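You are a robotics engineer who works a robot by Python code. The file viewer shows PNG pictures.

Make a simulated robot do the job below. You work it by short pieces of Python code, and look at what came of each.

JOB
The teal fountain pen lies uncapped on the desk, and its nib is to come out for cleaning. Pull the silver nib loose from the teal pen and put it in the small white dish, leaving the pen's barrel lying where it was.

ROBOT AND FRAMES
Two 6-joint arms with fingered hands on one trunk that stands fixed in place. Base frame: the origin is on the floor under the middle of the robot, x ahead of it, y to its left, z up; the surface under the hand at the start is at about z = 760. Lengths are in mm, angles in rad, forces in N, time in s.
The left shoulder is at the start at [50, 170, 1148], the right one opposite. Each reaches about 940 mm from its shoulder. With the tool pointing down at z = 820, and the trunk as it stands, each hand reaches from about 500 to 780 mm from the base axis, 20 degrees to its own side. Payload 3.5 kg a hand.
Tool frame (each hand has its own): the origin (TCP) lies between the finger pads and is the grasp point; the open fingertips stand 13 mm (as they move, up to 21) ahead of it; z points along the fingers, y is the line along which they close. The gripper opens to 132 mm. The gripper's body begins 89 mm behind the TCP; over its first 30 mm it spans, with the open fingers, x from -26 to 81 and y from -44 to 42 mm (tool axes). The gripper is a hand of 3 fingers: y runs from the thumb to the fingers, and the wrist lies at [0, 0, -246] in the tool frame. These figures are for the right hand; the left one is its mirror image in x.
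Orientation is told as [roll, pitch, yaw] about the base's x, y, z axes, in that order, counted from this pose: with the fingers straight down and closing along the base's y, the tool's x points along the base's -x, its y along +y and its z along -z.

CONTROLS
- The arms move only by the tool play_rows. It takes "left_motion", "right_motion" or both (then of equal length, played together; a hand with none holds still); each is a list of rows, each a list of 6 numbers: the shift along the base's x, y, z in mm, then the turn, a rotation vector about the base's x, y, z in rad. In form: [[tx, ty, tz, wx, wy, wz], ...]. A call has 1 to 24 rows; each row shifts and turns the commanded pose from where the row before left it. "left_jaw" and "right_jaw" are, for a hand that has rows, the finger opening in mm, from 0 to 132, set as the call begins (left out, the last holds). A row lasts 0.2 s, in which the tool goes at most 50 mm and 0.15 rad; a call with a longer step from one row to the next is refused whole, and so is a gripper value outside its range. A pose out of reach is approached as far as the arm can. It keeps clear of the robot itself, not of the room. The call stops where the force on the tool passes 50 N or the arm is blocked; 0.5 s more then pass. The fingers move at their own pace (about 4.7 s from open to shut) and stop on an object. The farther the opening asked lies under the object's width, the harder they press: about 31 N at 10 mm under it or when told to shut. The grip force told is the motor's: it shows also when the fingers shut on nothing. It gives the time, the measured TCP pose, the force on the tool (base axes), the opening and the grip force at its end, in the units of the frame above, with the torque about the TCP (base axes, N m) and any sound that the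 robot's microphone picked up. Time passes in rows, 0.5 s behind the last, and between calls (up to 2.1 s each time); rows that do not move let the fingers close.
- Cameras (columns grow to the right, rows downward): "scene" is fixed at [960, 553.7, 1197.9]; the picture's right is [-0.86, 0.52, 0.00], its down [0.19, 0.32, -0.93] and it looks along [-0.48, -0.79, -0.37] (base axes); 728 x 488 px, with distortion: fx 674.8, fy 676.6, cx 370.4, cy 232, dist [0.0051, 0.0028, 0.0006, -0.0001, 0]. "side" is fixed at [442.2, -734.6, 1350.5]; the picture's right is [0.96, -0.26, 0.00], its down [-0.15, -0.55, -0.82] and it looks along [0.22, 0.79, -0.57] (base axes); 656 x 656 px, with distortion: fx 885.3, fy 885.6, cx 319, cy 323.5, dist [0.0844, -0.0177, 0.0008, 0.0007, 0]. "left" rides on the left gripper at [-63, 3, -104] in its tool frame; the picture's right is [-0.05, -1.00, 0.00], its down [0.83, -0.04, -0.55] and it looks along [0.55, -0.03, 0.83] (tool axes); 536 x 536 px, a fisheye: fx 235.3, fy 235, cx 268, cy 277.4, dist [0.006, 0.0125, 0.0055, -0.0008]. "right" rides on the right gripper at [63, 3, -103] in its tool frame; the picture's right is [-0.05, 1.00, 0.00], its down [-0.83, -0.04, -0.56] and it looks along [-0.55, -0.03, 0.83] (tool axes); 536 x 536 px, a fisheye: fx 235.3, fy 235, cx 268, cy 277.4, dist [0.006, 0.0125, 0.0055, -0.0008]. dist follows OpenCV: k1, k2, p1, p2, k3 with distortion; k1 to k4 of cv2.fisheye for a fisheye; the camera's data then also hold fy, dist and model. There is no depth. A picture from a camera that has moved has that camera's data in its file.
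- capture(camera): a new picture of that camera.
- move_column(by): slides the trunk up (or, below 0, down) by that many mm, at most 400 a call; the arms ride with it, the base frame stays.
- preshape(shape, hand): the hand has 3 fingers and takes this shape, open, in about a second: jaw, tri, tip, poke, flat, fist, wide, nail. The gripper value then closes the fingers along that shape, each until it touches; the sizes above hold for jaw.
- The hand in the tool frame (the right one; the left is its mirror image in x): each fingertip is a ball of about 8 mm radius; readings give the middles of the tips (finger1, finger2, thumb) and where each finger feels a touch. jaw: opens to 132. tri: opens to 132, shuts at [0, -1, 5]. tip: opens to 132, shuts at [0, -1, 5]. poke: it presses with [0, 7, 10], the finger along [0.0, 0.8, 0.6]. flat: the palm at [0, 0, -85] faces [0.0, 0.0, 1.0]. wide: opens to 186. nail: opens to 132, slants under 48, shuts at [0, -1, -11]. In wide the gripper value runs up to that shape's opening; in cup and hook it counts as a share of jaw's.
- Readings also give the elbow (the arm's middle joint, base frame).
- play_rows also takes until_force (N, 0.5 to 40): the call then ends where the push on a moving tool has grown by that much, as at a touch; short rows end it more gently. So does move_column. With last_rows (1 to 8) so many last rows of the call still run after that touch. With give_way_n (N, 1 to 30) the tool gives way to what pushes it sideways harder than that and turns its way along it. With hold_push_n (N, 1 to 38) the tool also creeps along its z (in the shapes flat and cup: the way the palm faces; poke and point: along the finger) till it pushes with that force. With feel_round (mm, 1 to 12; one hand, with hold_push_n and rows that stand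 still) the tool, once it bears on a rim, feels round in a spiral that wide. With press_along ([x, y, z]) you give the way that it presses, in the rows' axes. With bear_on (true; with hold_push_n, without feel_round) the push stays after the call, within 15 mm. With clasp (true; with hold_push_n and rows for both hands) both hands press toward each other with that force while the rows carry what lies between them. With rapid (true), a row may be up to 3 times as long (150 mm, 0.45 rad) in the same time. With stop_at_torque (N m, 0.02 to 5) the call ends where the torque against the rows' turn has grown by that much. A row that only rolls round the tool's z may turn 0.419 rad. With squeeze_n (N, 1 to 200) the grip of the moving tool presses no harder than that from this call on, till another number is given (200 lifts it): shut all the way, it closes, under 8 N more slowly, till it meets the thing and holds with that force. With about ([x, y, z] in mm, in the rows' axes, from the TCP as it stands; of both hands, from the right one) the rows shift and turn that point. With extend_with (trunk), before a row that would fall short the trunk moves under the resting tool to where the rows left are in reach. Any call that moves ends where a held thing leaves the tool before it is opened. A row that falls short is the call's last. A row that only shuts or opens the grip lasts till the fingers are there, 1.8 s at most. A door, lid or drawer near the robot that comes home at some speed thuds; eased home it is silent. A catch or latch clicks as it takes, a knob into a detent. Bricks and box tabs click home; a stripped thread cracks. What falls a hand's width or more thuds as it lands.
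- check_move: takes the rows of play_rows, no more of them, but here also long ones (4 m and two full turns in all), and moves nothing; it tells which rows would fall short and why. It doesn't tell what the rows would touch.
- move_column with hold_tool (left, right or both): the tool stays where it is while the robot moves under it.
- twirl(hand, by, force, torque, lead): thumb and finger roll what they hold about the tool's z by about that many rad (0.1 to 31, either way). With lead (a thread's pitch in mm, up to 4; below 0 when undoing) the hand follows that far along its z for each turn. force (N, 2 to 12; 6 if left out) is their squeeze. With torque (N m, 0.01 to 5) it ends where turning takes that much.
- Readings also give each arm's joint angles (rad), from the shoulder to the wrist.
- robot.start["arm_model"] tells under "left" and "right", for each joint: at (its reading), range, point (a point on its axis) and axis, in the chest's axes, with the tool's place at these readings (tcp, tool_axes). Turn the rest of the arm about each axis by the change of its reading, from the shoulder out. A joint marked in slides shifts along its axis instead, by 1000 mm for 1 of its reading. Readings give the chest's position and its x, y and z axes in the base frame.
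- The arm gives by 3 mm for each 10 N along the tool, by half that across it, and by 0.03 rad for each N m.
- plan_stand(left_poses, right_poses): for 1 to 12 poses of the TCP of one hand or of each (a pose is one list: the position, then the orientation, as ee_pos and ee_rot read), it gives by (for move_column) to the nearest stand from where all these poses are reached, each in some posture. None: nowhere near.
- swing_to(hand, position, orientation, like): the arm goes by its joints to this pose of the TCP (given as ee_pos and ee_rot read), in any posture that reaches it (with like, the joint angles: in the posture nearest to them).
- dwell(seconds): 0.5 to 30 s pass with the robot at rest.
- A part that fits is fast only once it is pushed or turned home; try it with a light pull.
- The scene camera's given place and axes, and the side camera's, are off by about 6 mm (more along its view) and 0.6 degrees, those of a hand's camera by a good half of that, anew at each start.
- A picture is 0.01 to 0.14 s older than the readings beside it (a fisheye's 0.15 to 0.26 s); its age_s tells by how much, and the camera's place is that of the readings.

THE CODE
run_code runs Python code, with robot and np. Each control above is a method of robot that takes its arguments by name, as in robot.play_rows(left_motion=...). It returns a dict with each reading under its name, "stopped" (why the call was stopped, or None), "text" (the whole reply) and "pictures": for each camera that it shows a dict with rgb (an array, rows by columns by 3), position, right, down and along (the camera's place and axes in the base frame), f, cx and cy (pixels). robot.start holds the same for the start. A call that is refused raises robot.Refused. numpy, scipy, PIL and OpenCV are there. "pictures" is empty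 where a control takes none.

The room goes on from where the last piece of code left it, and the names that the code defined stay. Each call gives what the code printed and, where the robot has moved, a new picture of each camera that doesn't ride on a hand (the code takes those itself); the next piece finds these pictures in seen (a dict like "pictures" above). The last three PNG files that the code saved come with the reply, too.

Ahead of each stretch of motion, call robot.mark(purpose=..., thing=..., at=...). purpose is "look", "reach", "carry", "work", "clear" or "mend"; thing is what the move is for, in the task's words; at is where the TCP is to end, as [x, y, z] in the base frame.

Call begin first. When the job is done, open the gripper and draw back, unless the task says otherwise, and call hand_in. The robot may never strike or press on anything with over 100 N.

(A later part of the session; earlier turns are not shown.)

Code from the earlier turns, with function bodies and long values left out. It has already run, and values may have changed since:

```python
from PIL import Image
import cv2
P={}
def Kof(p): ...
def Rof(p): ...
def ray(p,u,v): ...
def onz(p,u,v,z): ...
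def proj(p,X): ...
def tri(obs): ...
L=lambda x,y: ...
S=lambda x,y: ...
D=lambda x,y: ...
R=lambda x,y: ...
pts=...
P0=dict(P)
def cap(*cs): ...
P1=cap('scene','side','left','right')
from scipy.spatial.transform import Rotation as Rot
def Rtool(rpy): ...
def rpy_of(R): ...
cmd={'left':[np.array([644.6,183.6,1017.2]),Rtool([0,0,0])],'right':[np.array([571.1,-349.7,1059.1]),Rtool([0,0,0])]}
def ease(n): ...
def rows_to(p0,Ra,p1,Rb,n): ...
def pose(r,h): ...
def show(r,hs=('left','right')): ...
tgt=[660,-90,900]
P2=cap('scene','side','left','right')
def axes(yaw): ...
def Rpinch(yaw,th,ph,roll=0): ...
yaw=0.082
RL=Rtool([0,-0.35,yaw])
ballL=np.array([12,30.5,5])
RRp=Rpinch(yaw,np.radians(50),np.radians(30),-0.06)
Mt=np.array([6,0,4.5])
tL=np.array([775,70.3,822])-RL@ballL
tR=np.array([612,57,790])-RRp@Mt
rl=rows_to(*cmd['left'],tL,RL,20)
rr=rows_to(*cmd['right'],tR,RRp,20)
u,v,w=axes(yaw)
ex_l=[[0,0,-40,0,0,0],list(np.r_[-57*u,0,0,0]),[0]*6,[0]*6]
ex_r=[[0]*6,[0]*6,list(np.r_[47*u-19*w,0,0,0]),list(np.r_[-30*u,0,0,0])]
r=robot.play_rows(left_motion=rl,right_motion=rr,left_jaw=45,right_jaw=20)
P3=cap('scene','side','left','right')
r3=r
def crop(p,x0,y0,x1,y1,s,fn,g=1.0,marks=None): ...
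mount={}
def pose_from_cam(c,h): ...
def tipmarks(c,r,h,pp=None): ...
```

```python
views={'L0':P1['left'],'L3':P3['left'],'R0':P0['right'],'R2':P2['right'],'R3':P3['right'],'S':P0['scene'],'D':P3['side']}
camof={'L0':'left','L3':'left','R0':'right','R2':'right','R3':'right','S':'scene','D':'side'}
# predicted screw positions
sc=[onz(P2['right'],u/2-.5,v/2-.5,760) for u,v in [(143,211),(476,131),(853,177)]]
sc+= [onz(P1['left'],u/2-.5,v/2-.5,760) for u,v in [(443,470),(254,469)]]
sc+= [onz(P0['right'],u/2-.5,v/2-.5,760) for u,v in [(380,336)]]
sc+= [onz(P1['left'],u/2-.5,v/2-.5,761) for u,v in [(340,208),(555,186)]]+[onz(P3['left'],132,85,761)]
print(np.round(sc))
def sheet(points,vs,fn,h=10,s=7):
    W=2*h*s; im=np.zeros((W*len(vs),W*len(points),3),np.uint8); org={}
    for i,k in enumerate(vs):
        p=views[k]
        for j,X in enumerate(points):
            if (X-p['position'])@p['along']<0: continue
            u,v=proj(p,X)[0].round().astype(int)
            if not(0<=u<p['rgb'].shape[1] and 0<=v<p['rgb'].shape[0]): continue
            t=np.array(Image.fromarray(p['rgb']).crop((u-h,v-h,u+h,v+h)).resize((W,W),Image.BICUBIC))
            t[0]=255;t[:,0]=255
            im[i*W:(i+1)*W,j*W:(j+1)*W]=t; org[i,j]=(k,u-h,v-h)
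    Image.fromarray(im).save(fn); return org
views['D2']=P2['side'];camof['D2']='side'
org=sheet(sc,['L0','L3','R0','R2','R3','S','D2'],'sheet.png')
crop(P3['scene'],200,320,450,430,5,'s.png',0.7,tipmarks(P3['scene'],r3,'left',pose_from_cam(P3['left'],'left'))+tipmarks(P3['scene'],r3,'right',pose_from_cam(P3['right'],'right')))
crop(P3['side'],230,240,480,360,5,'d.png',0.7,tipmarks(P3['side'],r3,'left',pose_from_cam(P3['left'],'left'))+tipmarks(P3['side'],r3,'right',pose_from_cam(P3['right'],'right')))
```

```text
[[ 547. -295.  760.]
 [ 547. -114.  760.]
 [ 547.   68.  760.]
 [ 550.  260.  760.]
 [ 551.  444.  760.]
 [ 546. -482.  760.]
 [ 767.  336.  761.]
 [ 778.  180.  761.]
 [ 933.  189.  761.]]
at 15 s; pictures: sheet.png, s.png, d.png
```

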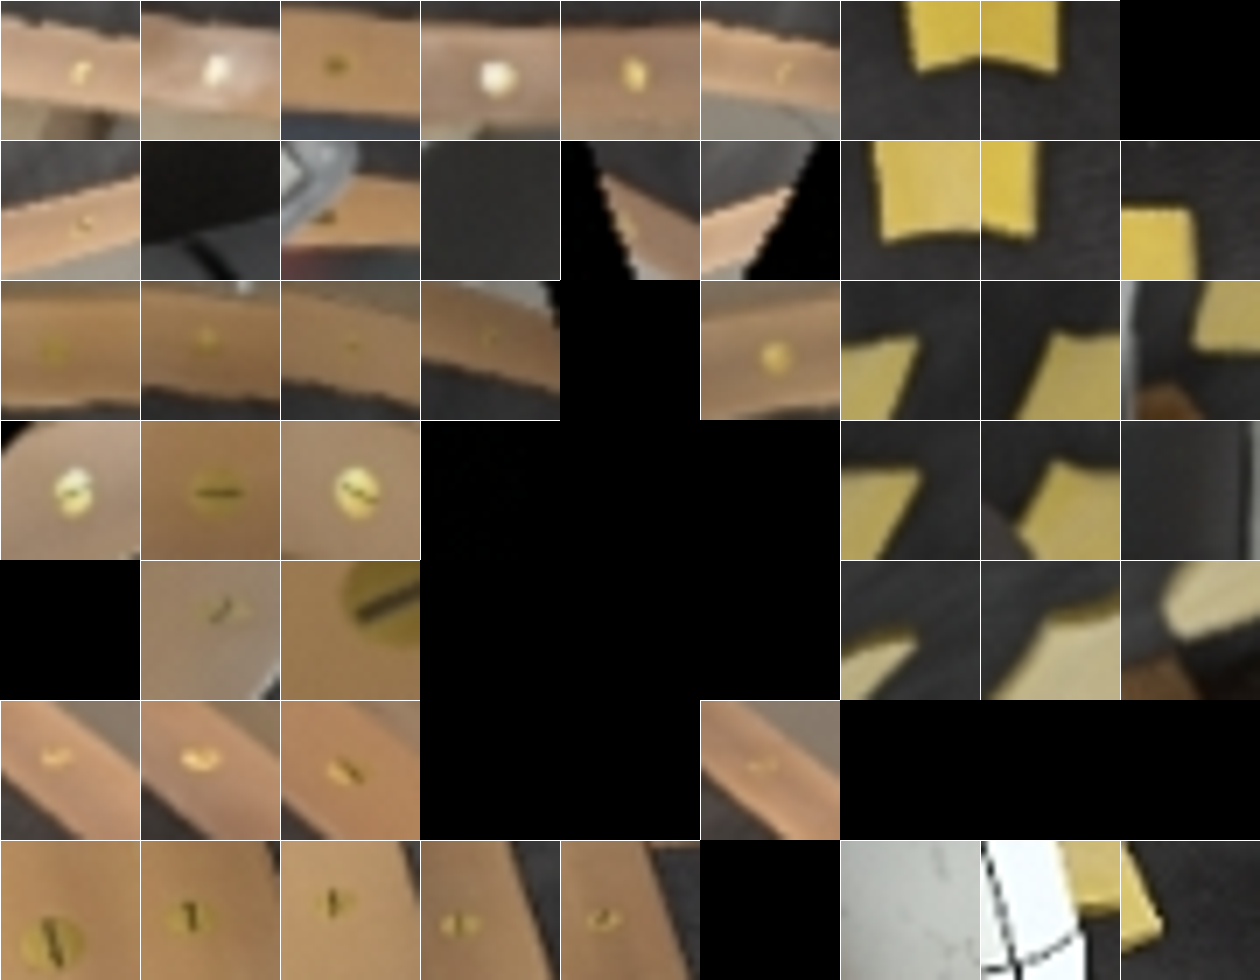

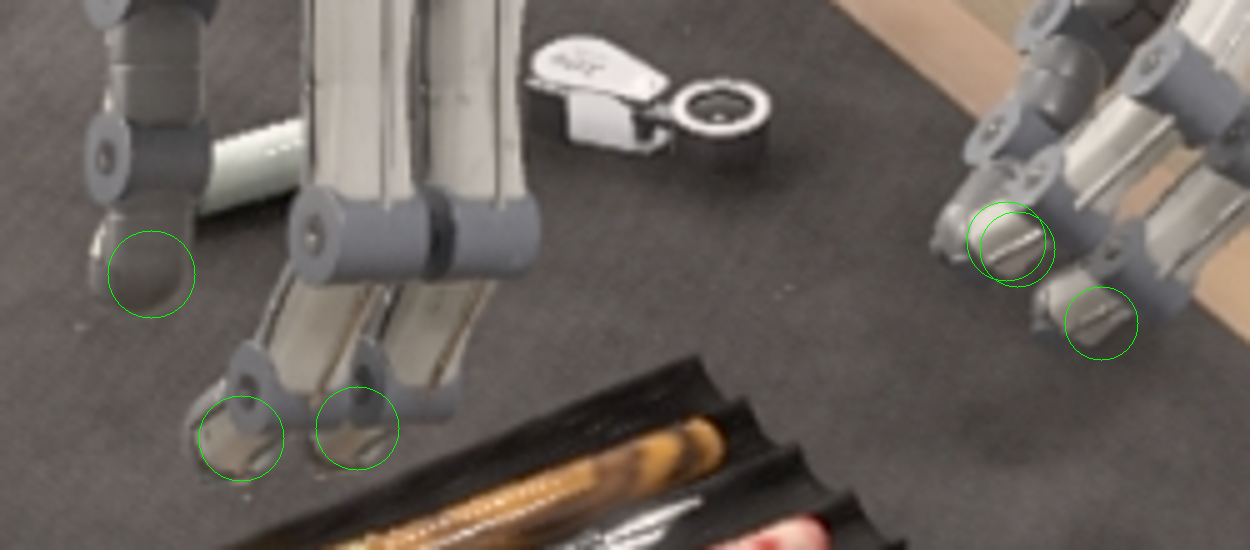

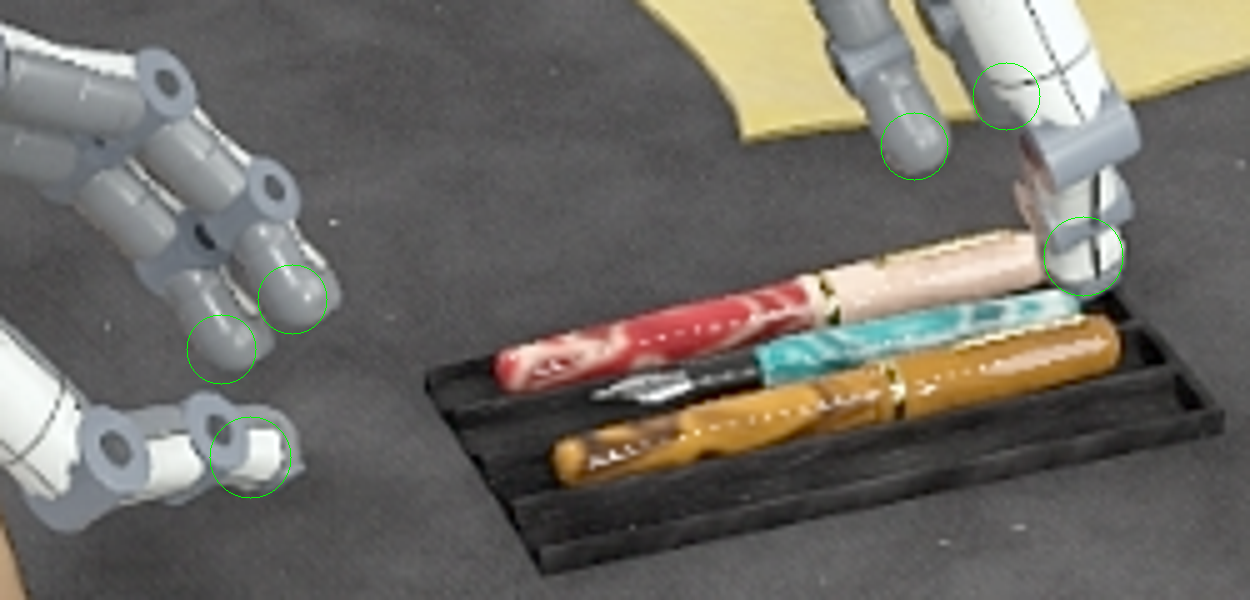

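```python
from scipy.optimize import least_squares
obs=[]  # (name, view, u, v, sigma)
def fromsheet(org,xy,names,sig=0.5,W=140,s=7):
    for x,y in xy:
        i,j=int(y//W),int(x//W); k,u0,v0=org[i,j]
        obs.append((names[j],'D' if k=='D2' else k,u0+(x-j*W)/s-.5,v0+(y-i*W)/s-.5,sig))
fromsheet(org,[(83,73),(217,69),(336,65),(497,77),(635,75),(787,72),(918,74),(1058,73),
(85,222),(883,242),(1034,237),(1191,209),
(54,350),(207,339),(352,346),(491,339),(776,357),(921,337),(1055,333),(1194,348),
(74,493),(220,493),(358,493),(922,470),(1054,462),
(222,609),(393,600),(920,637),
(57,756),(200,757),(348,771),(763,764),
(53,944),(191,915),(334,903),(461,923),(603,918),(1162,928)],['s0','s1','s2','s3','s4','s5','c0','c1','c2'])
def add(n,k,x,y,x0,y0,s,sig=1.0): obs.append((n,k,x0+x/s-.5,y0+y/s-.5,sig))
add('c1','D',742,140,230,240,5,.5)
views['L00']=P0['left'];camof['L00']='left'
kk={id(P['left']):'L00',id(P['scene']):'S',id(P['side']):'D',id(P['right']):'R0'}
for n in ['nibtip','redend','brownend','tealend','browncapend','redcapend','tray_nl','tray_nr']:
    for p,u_,v_ in pts[n]: obs.append((n,kk[id(p)],u_,v_,1.0 if n in('nibtip',) else 1.5))
for n,x,y in [('nibtip',374,757),('redend',185,866),('brownend',565,900),('tray_nl',120,945),('tray_nr',828,992)]: add(n,'L3',x,y,185,265,9,0.7 if n=='nibtip' else 1.5)
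for n,x,y in [('tealend',418,203),('browncapend',593,207),('redcapend',238,197)]: add(n,'L3',x,y,170,170,7,1)
for n,x,y in [('nibtip',583,455),('redend',762,312),('brownend',432,295)]: add(n,'R2',x,y,350,180,12,1)
add('brownend','R3',505,437,205,190,8,1)
# ball silhouettes: (view, tool-frame centre, kind, u, v)
sil=[]
def addsil(k,c,kind,xy,x0,y0,s):
    for x,y in xy: sil.append((k,np.array(c,float),kind,x0+x/s-.5,y0+y/s-.5))
addsil('L3',[-12,30.4,4.7],0,[(355,450),(340,390),(335,505),(300,532)],170,170,7)
addsil('L3',[12,30.4,4.7],0,[(368,730),(350,675),(345,785),(310,810)],170,170,7)
addsil('L3',[0,-31.2,4.2],1,[(965,635),(990,570),(985,700)],170,170,7)
addsil('R3',[12,17.8,5],0,[(662,390),(690,318),(690,462),(735,497)],205,190,8)
addsil('R3',[-12,17.8,5],0,[(672,680),(700,615),(695,752),(745,793),(765,588)],205,190,8)
addsil('R3',[0,-19,4.2],1,[(378,565),(350,485),(355,648)],205,190,8)
addsil('R2',[12,15.2,-10.8],0,[(625,380),(650,315),(655,450),(720,484)],180,190,6)
addsil('R2',[-12,15.2,-10.8],0,[(631,615),(655,555),(658,678),(720,710)],180,190,6)
addsil('R2',[0,-16,-11.8],1,[(450,525),(420,450),(420,603),(370,637)],180,190,6)
fixedobs=[]
def tipw(c,h,q):
    p,Rm=pose_from_cam(c,h); return p+Rm@np.array(q,float)
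fixedobs+=[('D','left',tipw(P3['left'],'left',[12,30.4,4.7]),230+915/5-.5,240+146/5-.5),
('D','right',tipw(P3['right'],'right',[12,17.8,5]),230+228/5-.5,240+340/5-.5),('D','right',tipw(P3['right'],'right',[-12,17.8,5]),230+298/5-.5,240+293/5-.5),
('S','left',tipw(P3['left'],'left',[0,-31.2,4.2]),200+142/5-.5,320+268/5-.5)]
def corr(p,d,extra=None):
    q=dict(p); Rc=Rof(p); pos=p['position']+Rc.T@d[:3]; Rc=Rot.from_rotvec(d[3:]).as_matrix()@Rc
    if extra is not None: pos=pos+extra
    q['position']=pos; q['right'],q['down'],q['along']=Rc; return q
cams=['left','right','scene','side']
def solve():
    global CC,XX,VV,RAD,ARM
    names=sorted({o[0] for o in obs}); hv=[k for k in views if camof[k] in('left','right')]
    X0=np.array([tri([(views[o[1]],o[2],o[3]) for o in obs if o[0]==n])[0] for n in names])
    sc_=np.array([[3.5]*3+[.006]*3]*2+[[6,6,9]+[.01]*3]*2); sv=np.array([.6]*3+[.002]*3)
    def unpack(x):
        C=dict(zip(cams,x[:24].reshape(4,6)*sc_)); n=24+6*len(hv)
        V=dict(zip(hv,x[24:n].reshape(-1,6)*sv)); arm=dict(zip(('left','right'),x[n:n+6].reshape(2,3)*1.0)); rad=np.array([8,9])+x[n+6:n+8]*.5
        return C,V,arm,rad,dict(zip(names,X0+x[n+8:].reshape(-1,3))),n+8
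    def f(x,ret=False):
        C,V,arm,rad,X,n=unpack(x)
        m={k:corr(views[k],C[camof[k]]) for k in views}
        vv={k:(corr(m[k],V[k],arm[camof[k]]) if k in V else m[k]) for k in views}
        res=[x[:n]]
        for nm,k,u_,v_,sg in obs: res.append((proj(vv[k],X[nm])[0]-[u_,v_])/sg)
        for k,h,W_,u_,v_ in fixedobs: res.append((proj(vv[k],W_+arm[h])[0]-[u_,v_])/.8)
        for k,c,kind,u_,v_ in sil:
            W_=tipw(views[k],camof[k],c)-m[k]['position']; res.append([(np.linalg.norm(np.cross(W_,ray(m[k],u_,v_)))-rad[kind])/.35])
        if ret: return C,X,vv,rad,arm,res
        return np.concatenate(res)
    s=least_squares(f,np.zeros(24+6*len(hv)+8+3*len(names)),loss='soft_l1',f_scale=2,max_nfev=15)
    CC,XX,VV,RAD,ARM,res=f(s.x,True)
    for c in cams: print(c,CC[c].round(4))
    print('rad',RAD,'arm',ARM)
    for n in names: print(n,XX[n].round(1))
    print([(o[0],o[1],(e*o[4]).round(1)) for o,e in zip(obs,res[1:]) if np.abs(e).max()>1.8])
    print('sil',np.round(np.concatenate(res[-len(sil):])*.35,1))
solve()
```

```text
left [ 3.0121e+00  3.5888e+00  5.4423e+00  3.2000e-03 -1.1000e-03  3.8000e-03]
right [-7.715e-01  1.838e-01 -5.516e+00  1.400e-03  4.100e-03  2.900e-03]
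scene [ 3.8414e+00 -1.4950e+00 -6.0540e+00  1.8000e-03 -2.0000e-04 -1.0000e-04]
side [-2.5143e+00  2.2847e+00 -4.1925e+00 -6.0000e-04 -2.1000e-03  4.3000e-03]
rad [7.67059714 8.98960103] arm {'left': array([-0.35978844,  0.16444907, -0.33404587]), 'right': array([ 0.51771051, -0.20434925,  0.28995827])}
browncapend [819.9  53.3 771.2]
brownend [679.6  44.3 767. ]
c0 [757.3 331.7 763.3]
c1 [769.8 176.9 760.7]
c2 [922.8 180.  764.9]
nibtip [694.3  63.4 770. ]
redcapend [817.2  91.4 771.4]
redend [677.1  82.4 767.1]
s0 [ 543.5 -301.8  759.7]
s1 [ 543.3 -115.8  759.3]
s2 [542.9  69.5 759.2]
s3 [543.2 255.4 759.3]
s4 [542.5 440.6 759.6]
s5 [ 544.  -486.7  760.1]
tealend [818.5  72.3 768.3]
tray_nl [662.4  90.6 764.5]
tray_nr [668.2  14.3 764.9]
[]
sil [ 0.1 -0.1  0.1 -0.1 -0.  -0.3 -0.2 -0.4 -0.  -0.4 -0.   0.1 -0.1 -0.
  0.1 -0.3  0.  -0.6 -0.1 -0.1  0.3  0.7  0.1  0.3 -0.   0.3  0.7  0.1
  0.4 -0.3  0.1 -0.4 -0.1 -0.3  0.2]
at 15 s; pictures: none, as the robot has not moved
```

```python
def g(k,x,y,x0,y0,s,z): return onz(VV[k],x0+x/s-.5,y0+y/s-.5,z)
for a,b in [((362,260),(472,260)),((346,450),(466,450)),((340,620),(463,620))]:
    A,B=g('L3',*a,170,170,7,768.2),g('L3',*b,170,170,7,768.2); print(((A+B)/2).round(1),np.linalg.norm(A-B).round(1))
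for a,b,z in [((298,220),(455,220),768.2),((312,350),(440,350),768.2),((312,520),(432,520),768.2),((325,630),(418,630),769),((350,543),(398,543),771)]:
    A,B=g('L3',*a,185,265,9,z),g('L3',*b,185,265,9,z); print(((A+B)/2).round(1),np.linalg.norm(A-B).round(1))
for a in [(285,965),(468,972)]: print('ridge',g('L3',*a,185,265,9,765).round(1))
def fix(p,c): return corr(p,CC[c],ARM.get(c))
def ortho(p,z,x0,x1,y0,y1,s,fn=None,gm=.6):
    xs=np.arange(x0,x1,1/s); ys=np.arange(y1,y0,-1/s); Xg,Yg=np.meshgrid(xs,ys)
    uv=proj(p,np.c_[Xg.ravel(),Yg.ravel(),np.full(Xg.size,z)]).astype(np.float32).reshape(*Xg.shape,2)
    im=cv2.remap((255*(p['rgb']/255.)**gm).astype(np.uint8),uv[...,0],uv[...,1],cv2.INTER_CUBIC)
    for x in range(int(np.ceil(x0/10)*10),int(x1),10):
        cv2.line(im,(int((x-x0)*s),0),(int((x-x0)*s),10),(0,255,0)); cv2.putText(im,str(x),(int((x-x0)*s)-12,22),0,.4,(0,255,0))
    for y in range(int(np.ceil(y0/10)*10),int(y1),10):
        cv2.line(im,(0,int((y1-y)*s)),(10,int((y1-y)*s)),(0,255,0)); cv2.putText(im,str(y),(12,int((y1-y)*s)+4),0,.4,(0,255,0))
    if fn: Image.fromarray(im).save(fn)
    return im
Image.fromarray(np.vstack([ortho(VV[k],768.5,650,840,35,100,6) for k in ('L3','L0','D')])).save('o.png')
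```

```text
[812.1  71.6 768.2] 12.0
[791.5  70.4 768.2] 13.2
[772.8  69.  768.2] 13.8
[748.   67.1 768.2] 14.1
[735.8  66.2 768.2] 11.7
[718.9  65.4 768.2] 11.3
[707.7  64.6 769. ] 8.9
[717.9  64.7 771. ] 4.5
ridge [663.1  72.1 765. ]
ridge [665.6  52.7 765. ]
at 15 s; pictures: o.png
```

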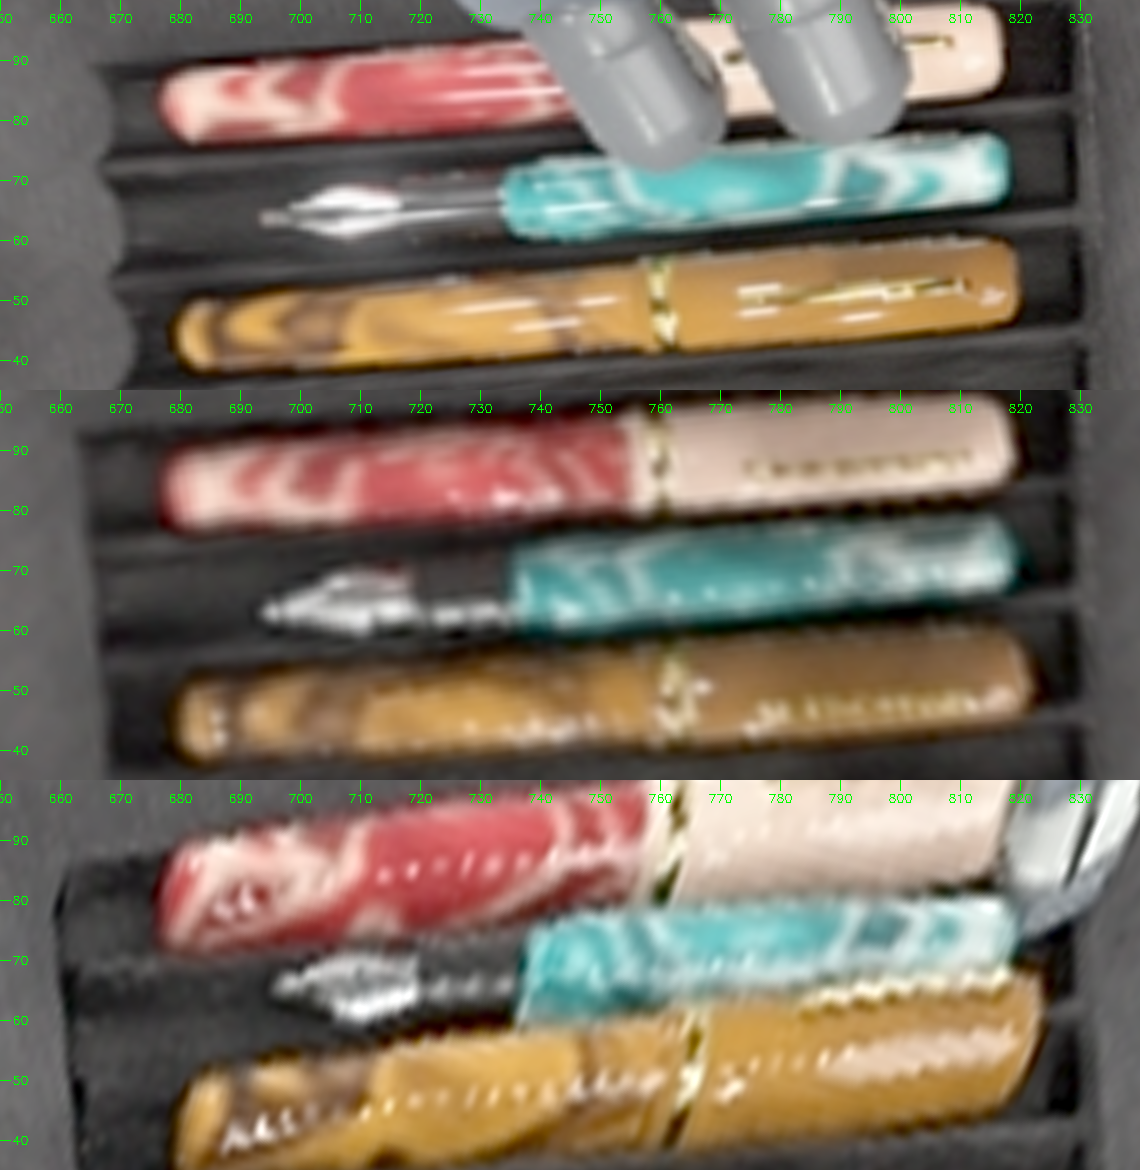

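```python
yaw=0.071; u,v,w=axes(yaw)
B0=np.array([766,68.5,768.5]); ballL=np.array([12,30.4,4.7])
def ballpos(r,h='left',i=1):
    p,Rm=pose(r,h); return p+Rm@np.array(r[h+'_fingertips'][i])+ARM[h]
def rel(X): d=np.array(X)-B0; return np.array([d@u,d@v,d@w]).round(1)
t=B0+[0,0,22]-RL@ballL-ARM['left']
robot.mark(purpose="reach",thing="teal pen's barrel",at=[float(x) for x in t-[0,0,7.5]])
r=robot.play_rows(left_motion=rows_to(*cmd['left'],t,RL,6)); last=r; cmd['left'][0]=t.copy()
show(r,['left']); print(rel(ballpos(r)))
P4=cap('left','right'); print(rel(tipw(P4['left'],'left',ballL)+ARM['left']))
c=fix(P4['left'],'left')
crop(c,150,170,330,400,5,'l.png',.7,[tuple(q) for q in proj(c,[B0+u*s+v*k for s in (-20,0,20) for k in (-6.9,6.9)]+[XX['nibtip'],XX['tealend']])]+tipmarks(c,r,'left',pose_from_cam(P4['left'],'left')))
```

```text
stopped: None
time: 17.1
left_ee_pos: [777.4, 38.6, 800.2]
left_ee_rot: [0.0, -0.348, 0.075]
left_contact_force: [0.8, 0.6, 0.8]
left_ft_torque: [-0.01, 0.05, -0.01]
left_width: 45.3
left_gripper_force: 0.2
left_shape: jaw
left_fingertips: [[-11.6, 30.8, 4.6], [12.7, 29.9, 4.5], [-0.2, -30.9, 4.5]]
left_joint angles: [-0.211, 1.398, 0.0, 0.246, -0.112, -1.065, 1.897]
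left_elbow: [596.8, 51.2, 1052.4]
left joints allow a turn about the tool's z of: [4.887, -1.047]
chest position: [0.7, 0.7, 1147.2]
[-1.6 -0.6 22.8]
[-1.4 -0.9 22.8]
at 17 s; pictures: scene, side, l.png
```

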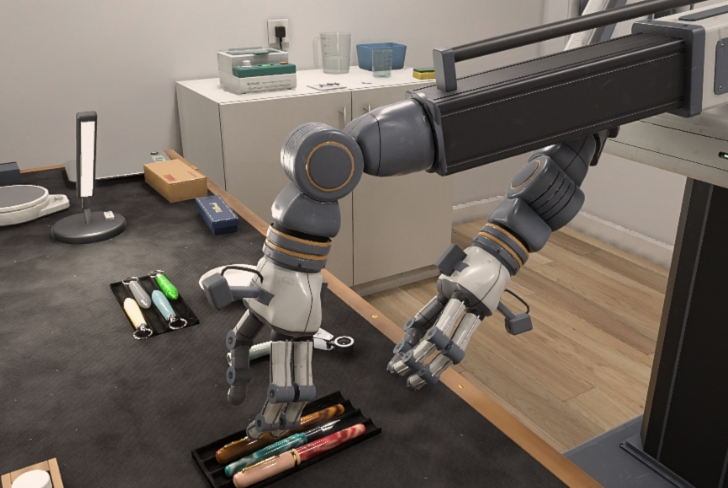

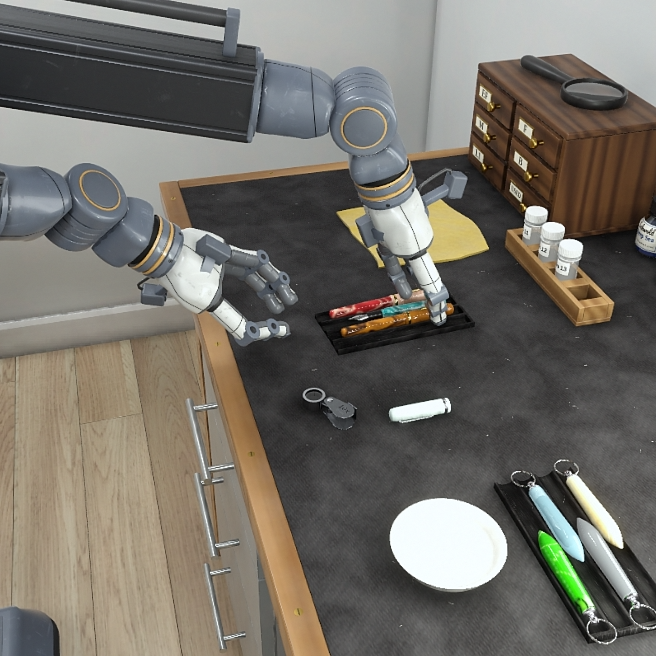

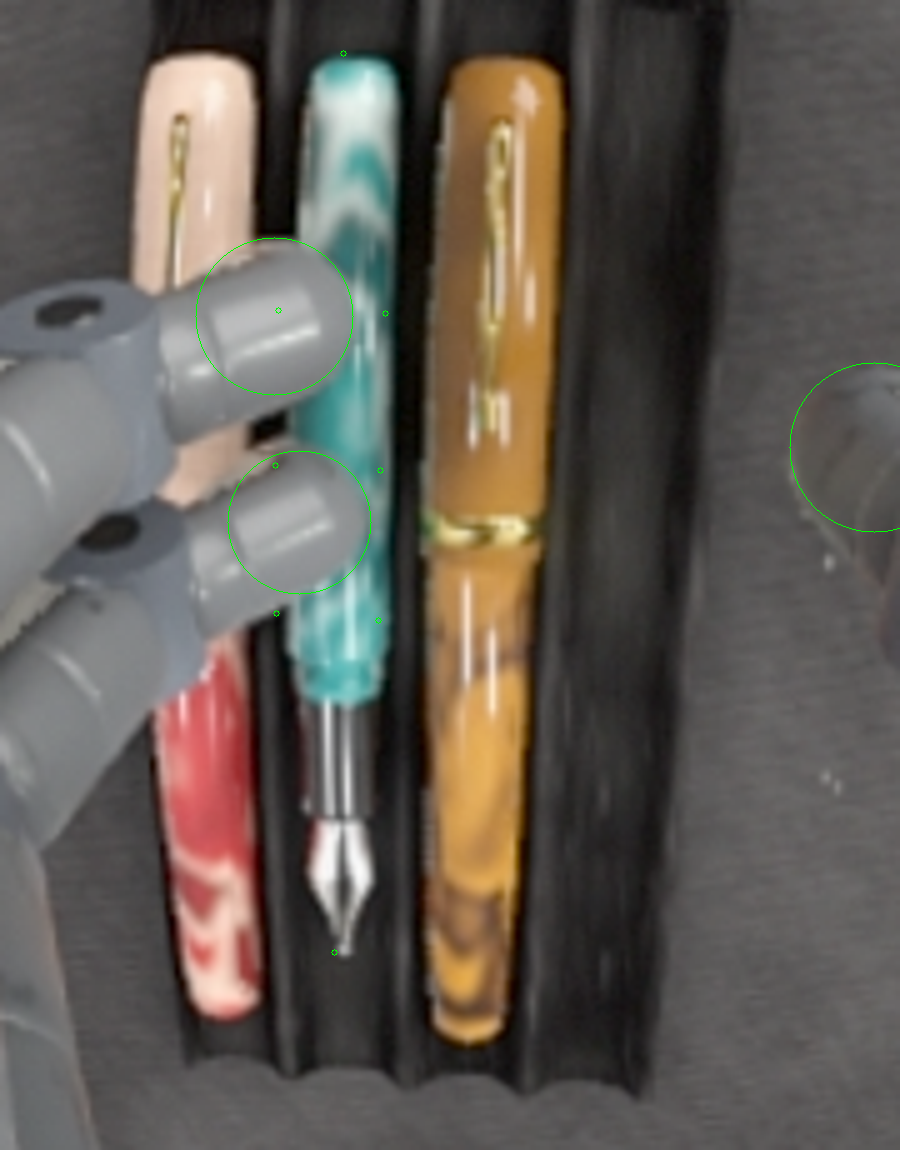

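```python
rows=[[0,-.1,-2,0,0,0]]*3+[[0,0,-.7,0,0,0]]*8
r=robot.play_rows(left_motion=rows,until_force=2); last=r
show(r,['left']); print(rel(ballpos(r)))
P5=cap('left','right','side')
c=fix(P5['left'],'left')
crop(c,150,170,330,400,5,'l.png',.7,[tuple(q) for q in proj(c,[B0+u*s+v*k for s in (-20,0,20) for k in (-6.9,6.9)]+[XX['nibtip'],XX['tealend']])]+tipmarks(c,r,'left',pose_from_cam(P5['left'],'left')))
crop(P5['side'],305,255,485,365,6,'d.png',.7)
```

```text
stopped: stopped in row 9 (left hand): the force on the tool changed by as much as was asked; the commanded pose now lies on the row's line, as far along as the tool got
time: 19.4
left_ee_pos: [777.5, 40.3, 792.4]
left_ee_rot: [0.002, -0.348, 0.075]
left_contact_force: [-0.3, -0.8, 2.8]
left_ft_torque: [0.06, 0.01, -0.01]
left_width: 45.0
left_gripper_force: 0.1
left_shape: jaw
left_fingertips: [[-11.6, 30.8, 4.6], [12.7, 29.9, 4.5], [-0.2, -30.9, 4.5]]
left_touch: [-, [16.5, 29.9, 14.3], -]
left_joint angles: [-0.211, 1.388, 0.0, 0.248, -0.115, -1.054, 1.899]
left_elbow: [596.9, 55.6, 1043.6]
left joints allow a turn about the tool's z of: [4.887, -1.047]
chest position: [0.5, 0.7, 1147.3]
stopped in row 9 (left hand): the force on the tool changed by as much as was asked; the commanded pose now lies on the row's line, as far along as the tool got
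[-1.4  1.1 15.1]
at 19 s; pictures: scene, side, l.png, d.png
```

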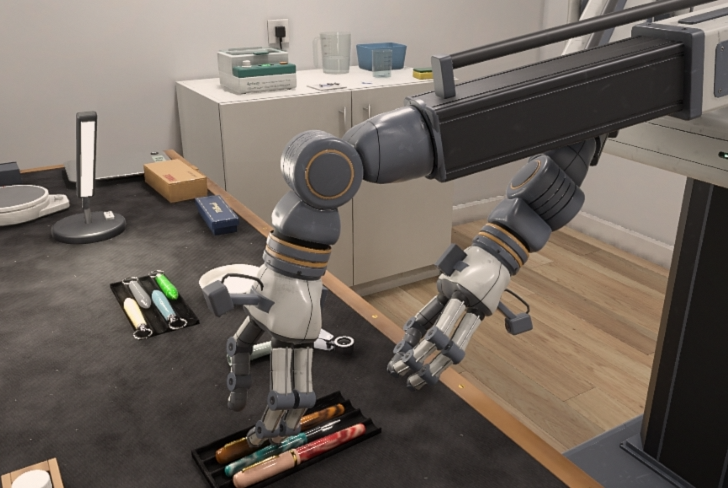

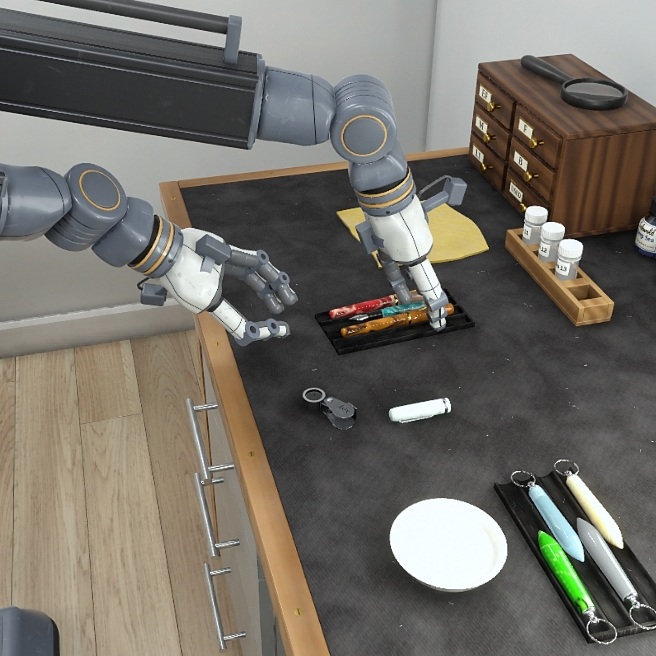

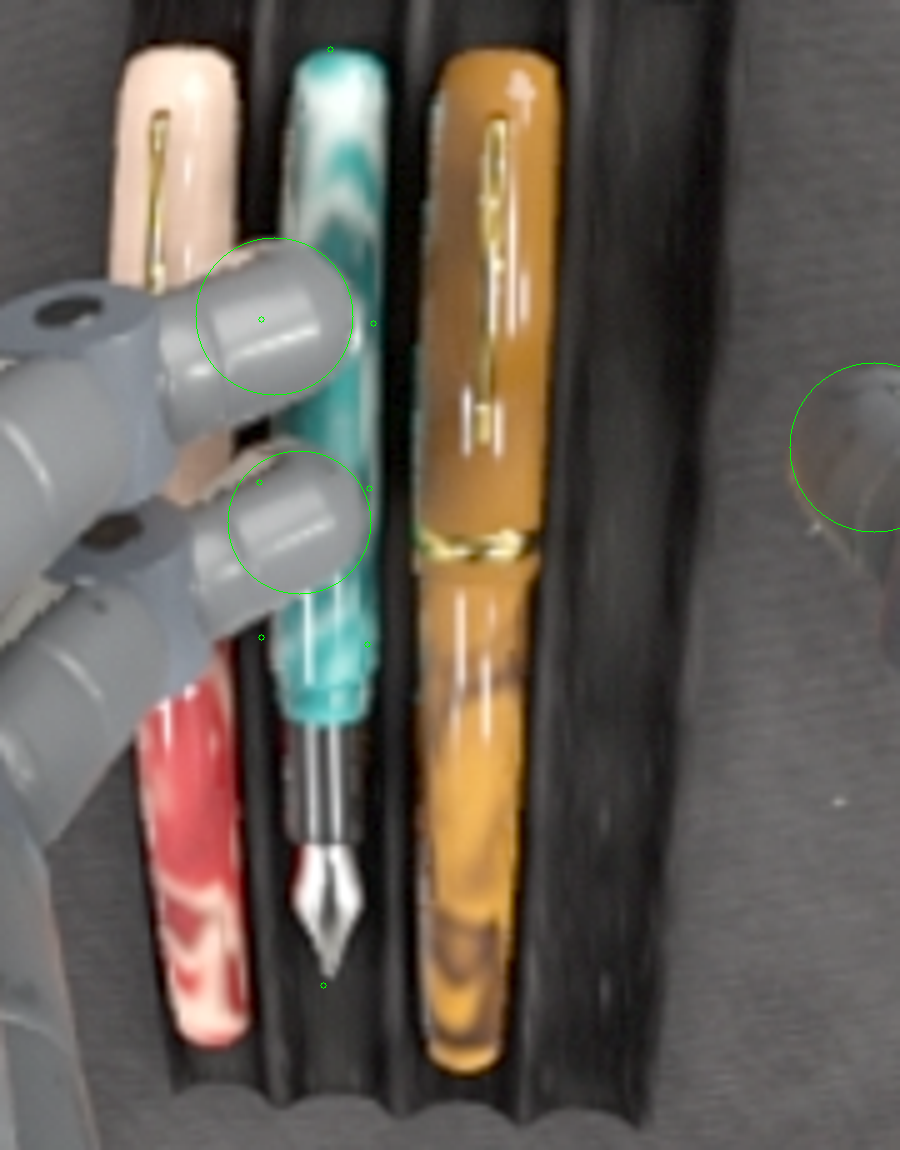

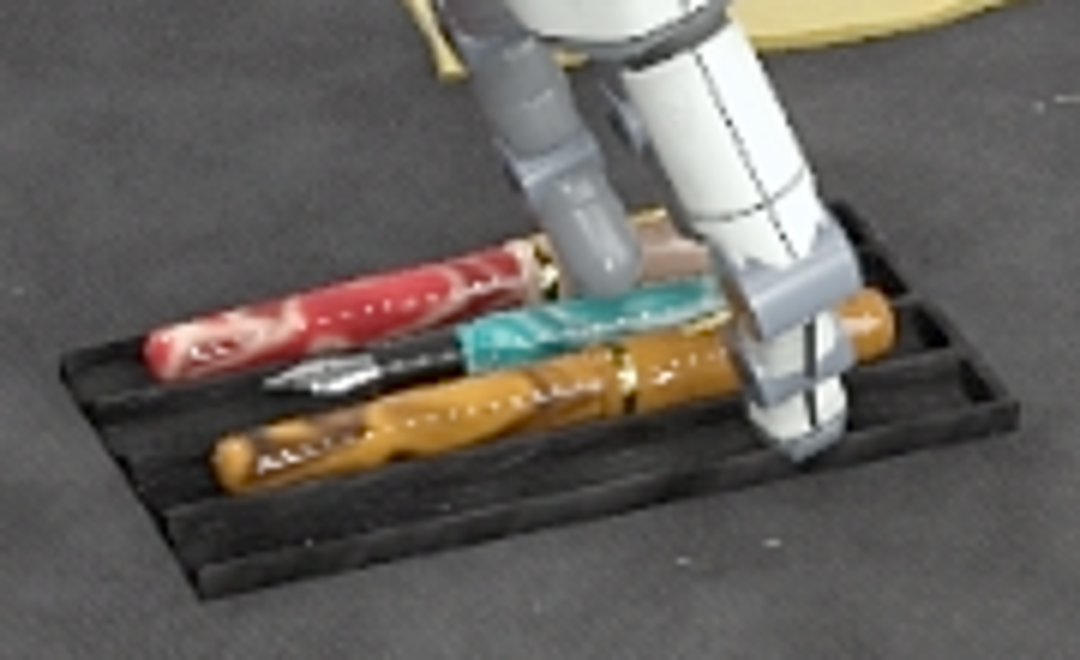

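```python
print(rel(tipw(P5['left'],'left',ballL)+ARM['left']))
pL=np.array(last['left_ee_pos']); pL0=pL.copy()
robot.mark(purpose="work",thing="teal pen's barrel",at=[float(x) for x in pL-57*u])
rows=rows_to(pL,RL,pL-18*u-0.8*v,RL,6)
r=robot.play_rows(left_motion=rows,hold_push_n=2,press_along=[0,0,-1]); last=r
show(r,['left']); print(rel(ballpos(r)))
def look(tag=''):
    Q=cap('left','right','side','scene')
    print('ball',rel(tipw(Q['left'],'left',ballL)+ARM['left']))
    c=fix(Q['left'],'left')
    crop(c,150,170,330,400,5,'l.png',.7,[tuple(q) for q in proj(c,[B0+u*s+v*k for s in (-60,-40,-20,0,20) for k in (-6.9,6.9)]+[XX['tray_nl'],XX['tray_nr'],XX['tealend']])]+tipmarks(c,last,'left',pose_from_cam(Q['left'],'left')))
    crop(Q['side'],275,255,485,365,6,'d.png',.7,[tuple(q) for q in proj(VV['D'],[XX['tray_nl'],XX['tray_nr'],XX['nibtip']])])
    return Q
P6=look()
```

```text
[-0.6 -1.1 15.2]
stopped: None
time: 21.0
left_ee_pos: [758.7, 38.3, 792.8]
left_ee_rot: [0.002, -0.348, 0.075]
left_contact_force: [0.1, 0.1, 1.2]
left_ft_torque: [0.04, 0.02, -0.01]
left_width: 45.7
left_gripper_force: 0.1
left_shape: jaw
left_fingertips: [[-11.6, 30.8, 4.6], [12.1, 31.2, 5.0], [-0.2, -30.9, 4.5]]
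left_touch: [-, [16.0, 31.3, 14.2], -]
left_joint angles: [-0.22, 1.382, 0.0, 0.232, -0.119, -1.051, 1.909]
left_elbow: [580.9, 54.9, 1045.8]
left joints allow a turn about the tool's z of: [4.887, -1.047]
chest position: [0.6, 0.7, 1147.2]
[-19.6   1.8  15.2]
ball [-19.2  -2.4  15. ]
at 21 s; pictures: scene, side, l.png, d.png
```

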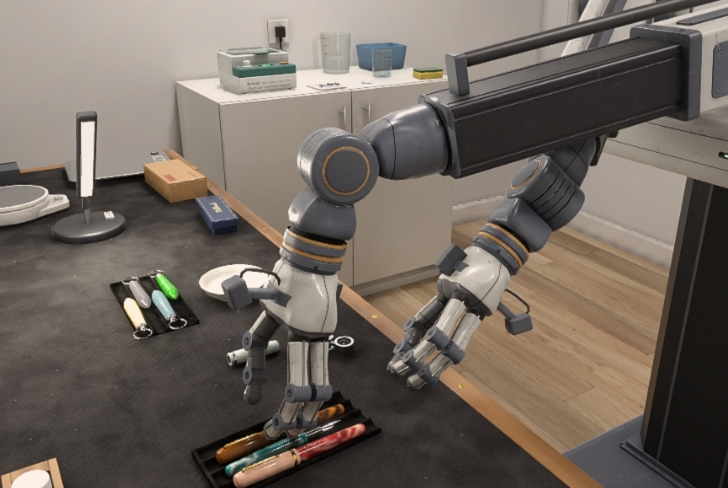

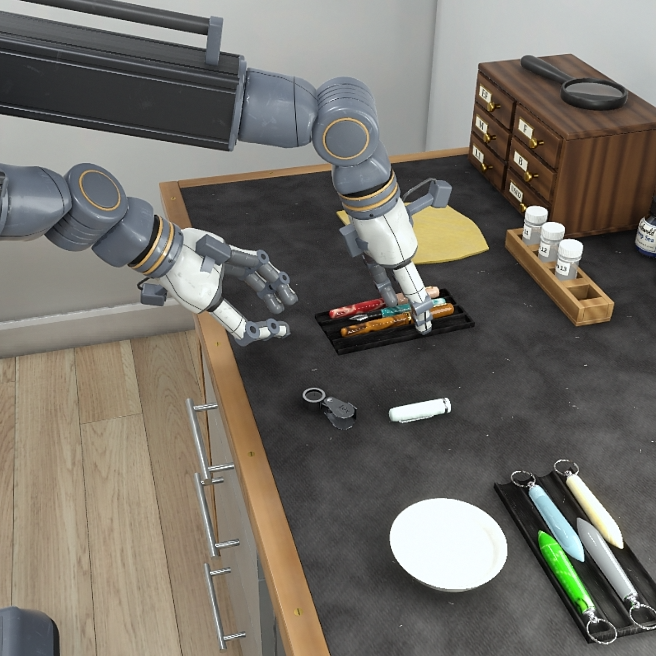

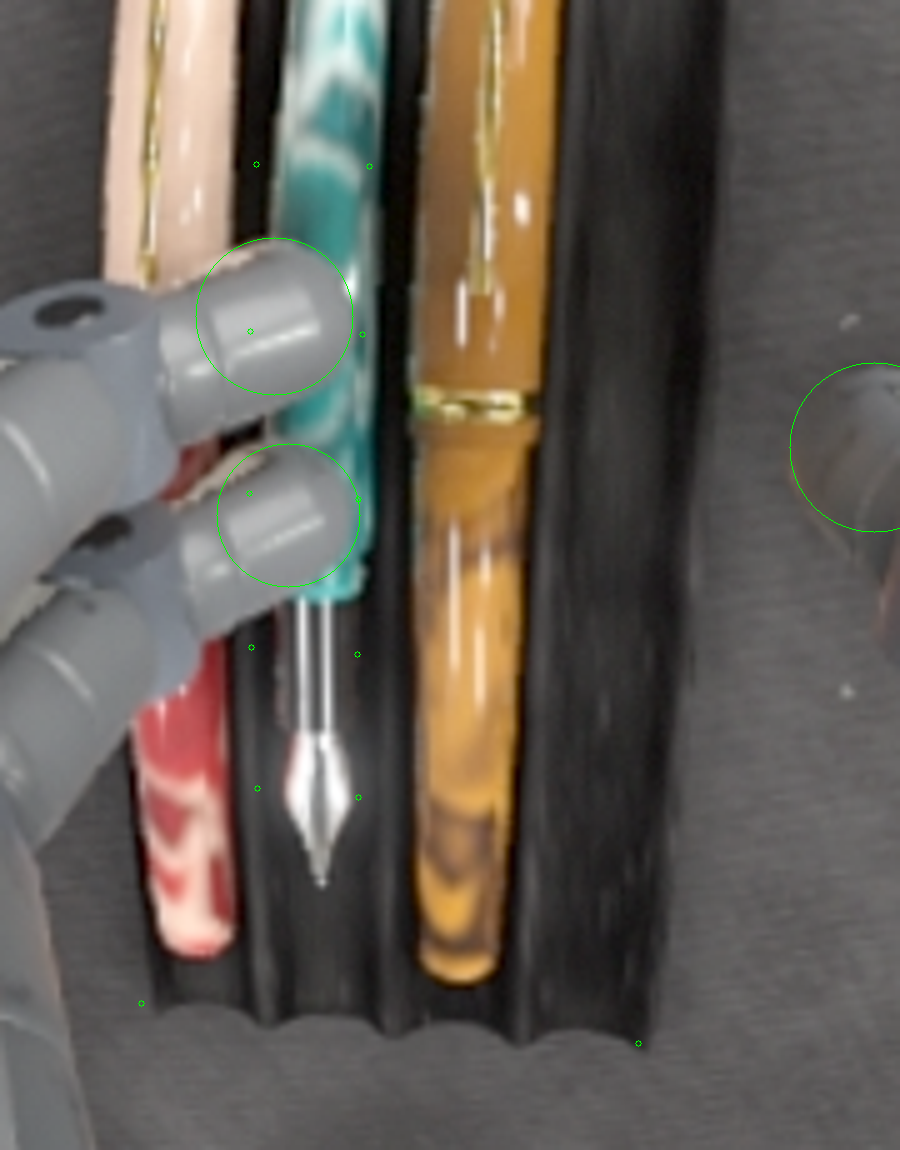

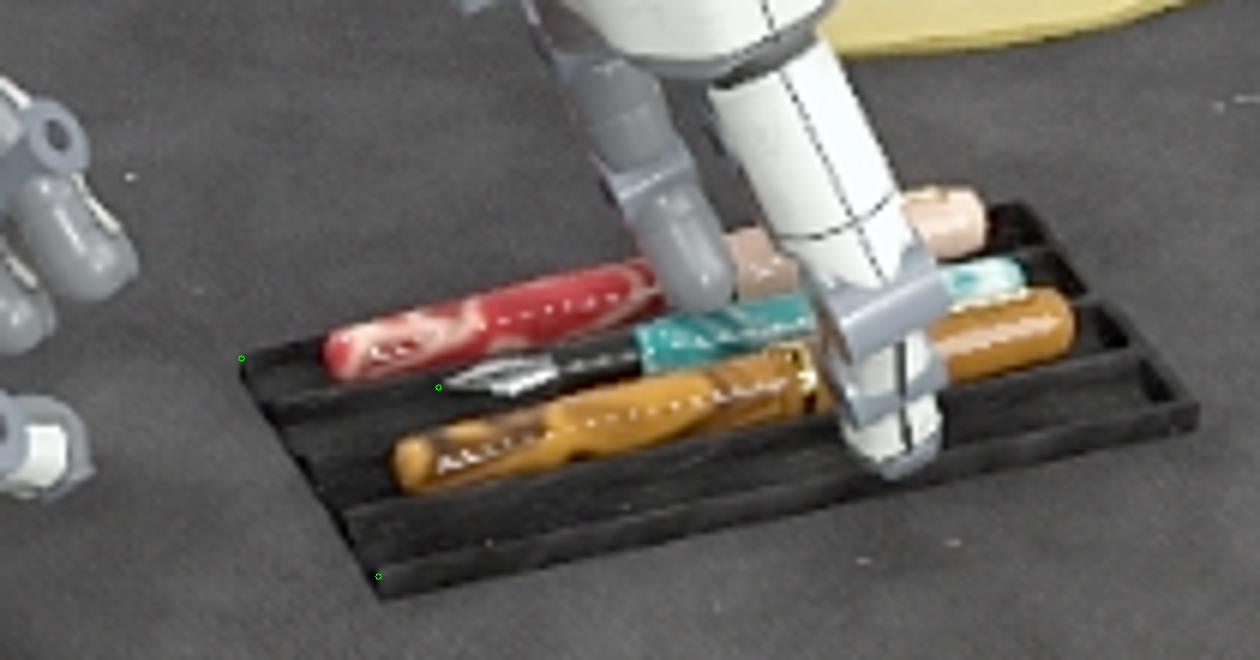

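```python
from scipy.interpolate import PchipInterpolator
def path_rows(wps,ts,Ra=None,Rb=None,q=np.zeros(3)):
    # waypoints of tool point q (base frame), at row counts ts
    n=ts[-1]; Pp=PchipInterpolator(ts,np.array(wps,float))(np.arange(n+1))
    if Ra is None: Ra=np.eye(3)
    if Rb is None: Rb=Ra
    wv=Rot.from_matrix(Rb@Ra.T).as_rotvec(); s=np.r_[0,np.cumsum(ease(n))]
    T=np.array([Pp[i]-Rot.from_rotvec(wv*s[i]).as_matrix()@Ra@q for i in range(n+1)])
    return [list(map(float,np.r_[T[i+1]-T[i],wv*(s[i+1]-s[i])])) for i in range(n)]
def W_(a,b,c): return B0+a*u+b*v+c*w
RL2=Rot.from_rotvec(-0.21*v).as_matrix()@RL
ballL=np.array([12,31,4.8])
rows=path_rows([W_(-19,.4,14.7),W_(-16,.3,22),W_(25,0,27),W_(60,-.6,24),W_(64,-.7,17)],[0,2,6,10,12],RL,RL2,ballL)
print(robot.check_move(left_motion=rows+[[0,0,-10,0,0,0]])['text'])
```

```text
every row is in reach
left fingertips at the last pose, as now bent (base frame): [[851.0, 73.0, 789.0], [831.0, 72.0, 776.0], [845.0, 11.0, 783.0]]
at 21 s; pictures: scene, side
```

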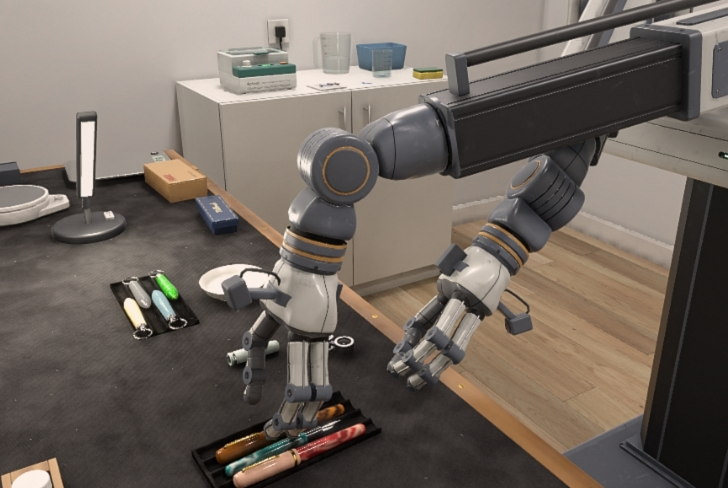

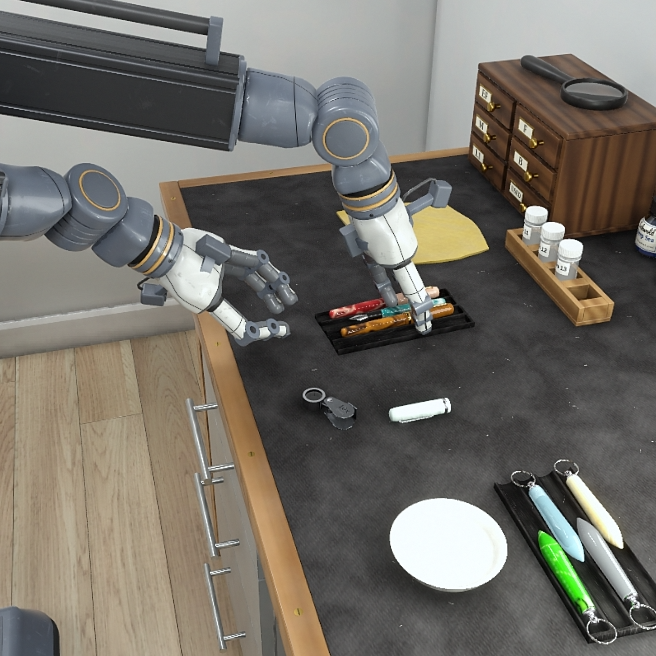

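```python
fl=lambda a:[float(x) for x in a]
robot.mark(purpose="reach",thing="teal pen's barrel",at=fl(W_(64,-.7,7)-RL2@ballL))
r=robot.play_rows(left_motion=rows); last=r
show(r,['left']); print(rel(ballpos(r)))
P7=look()
crop(P7['scene'],160,370,400,488,5,'s.png',.7)
```

```text
stopped: None
time: 23.7
left_ee_pos: [840.8, 42.0, 795.8]
left_ee_rot: [-0.005, -0.554, 0.088]
left_contact_force: [-0.5, -0.9, 0.2]
left_ft_torque: [0.01, 0.0, -0.03]
left_width: 45.3
left_gripper_force: 0.0
left_shape: jaw
left_fingertips: [[-11.6, 30.8, 4.6], [11.4, 30.5, 4.5], [-0.2, -30.9, 4.5]]
left_joint angles: [-0.206, 1.365, 0.0, 0.269, -0.199, -0.838, 1.957]
left_elbow: [615.6, 49.4, 1027.8]
left joints allow a turn about the tool's z of: [4.887, -1.047]
chest position: [0.8, 0.7, 1147.2]
[64.6 -1.2 17. ]
ball [65.  -2.6 17.7]
at 24 s; pictures: scene, side, l.png, d.png, s.png
```

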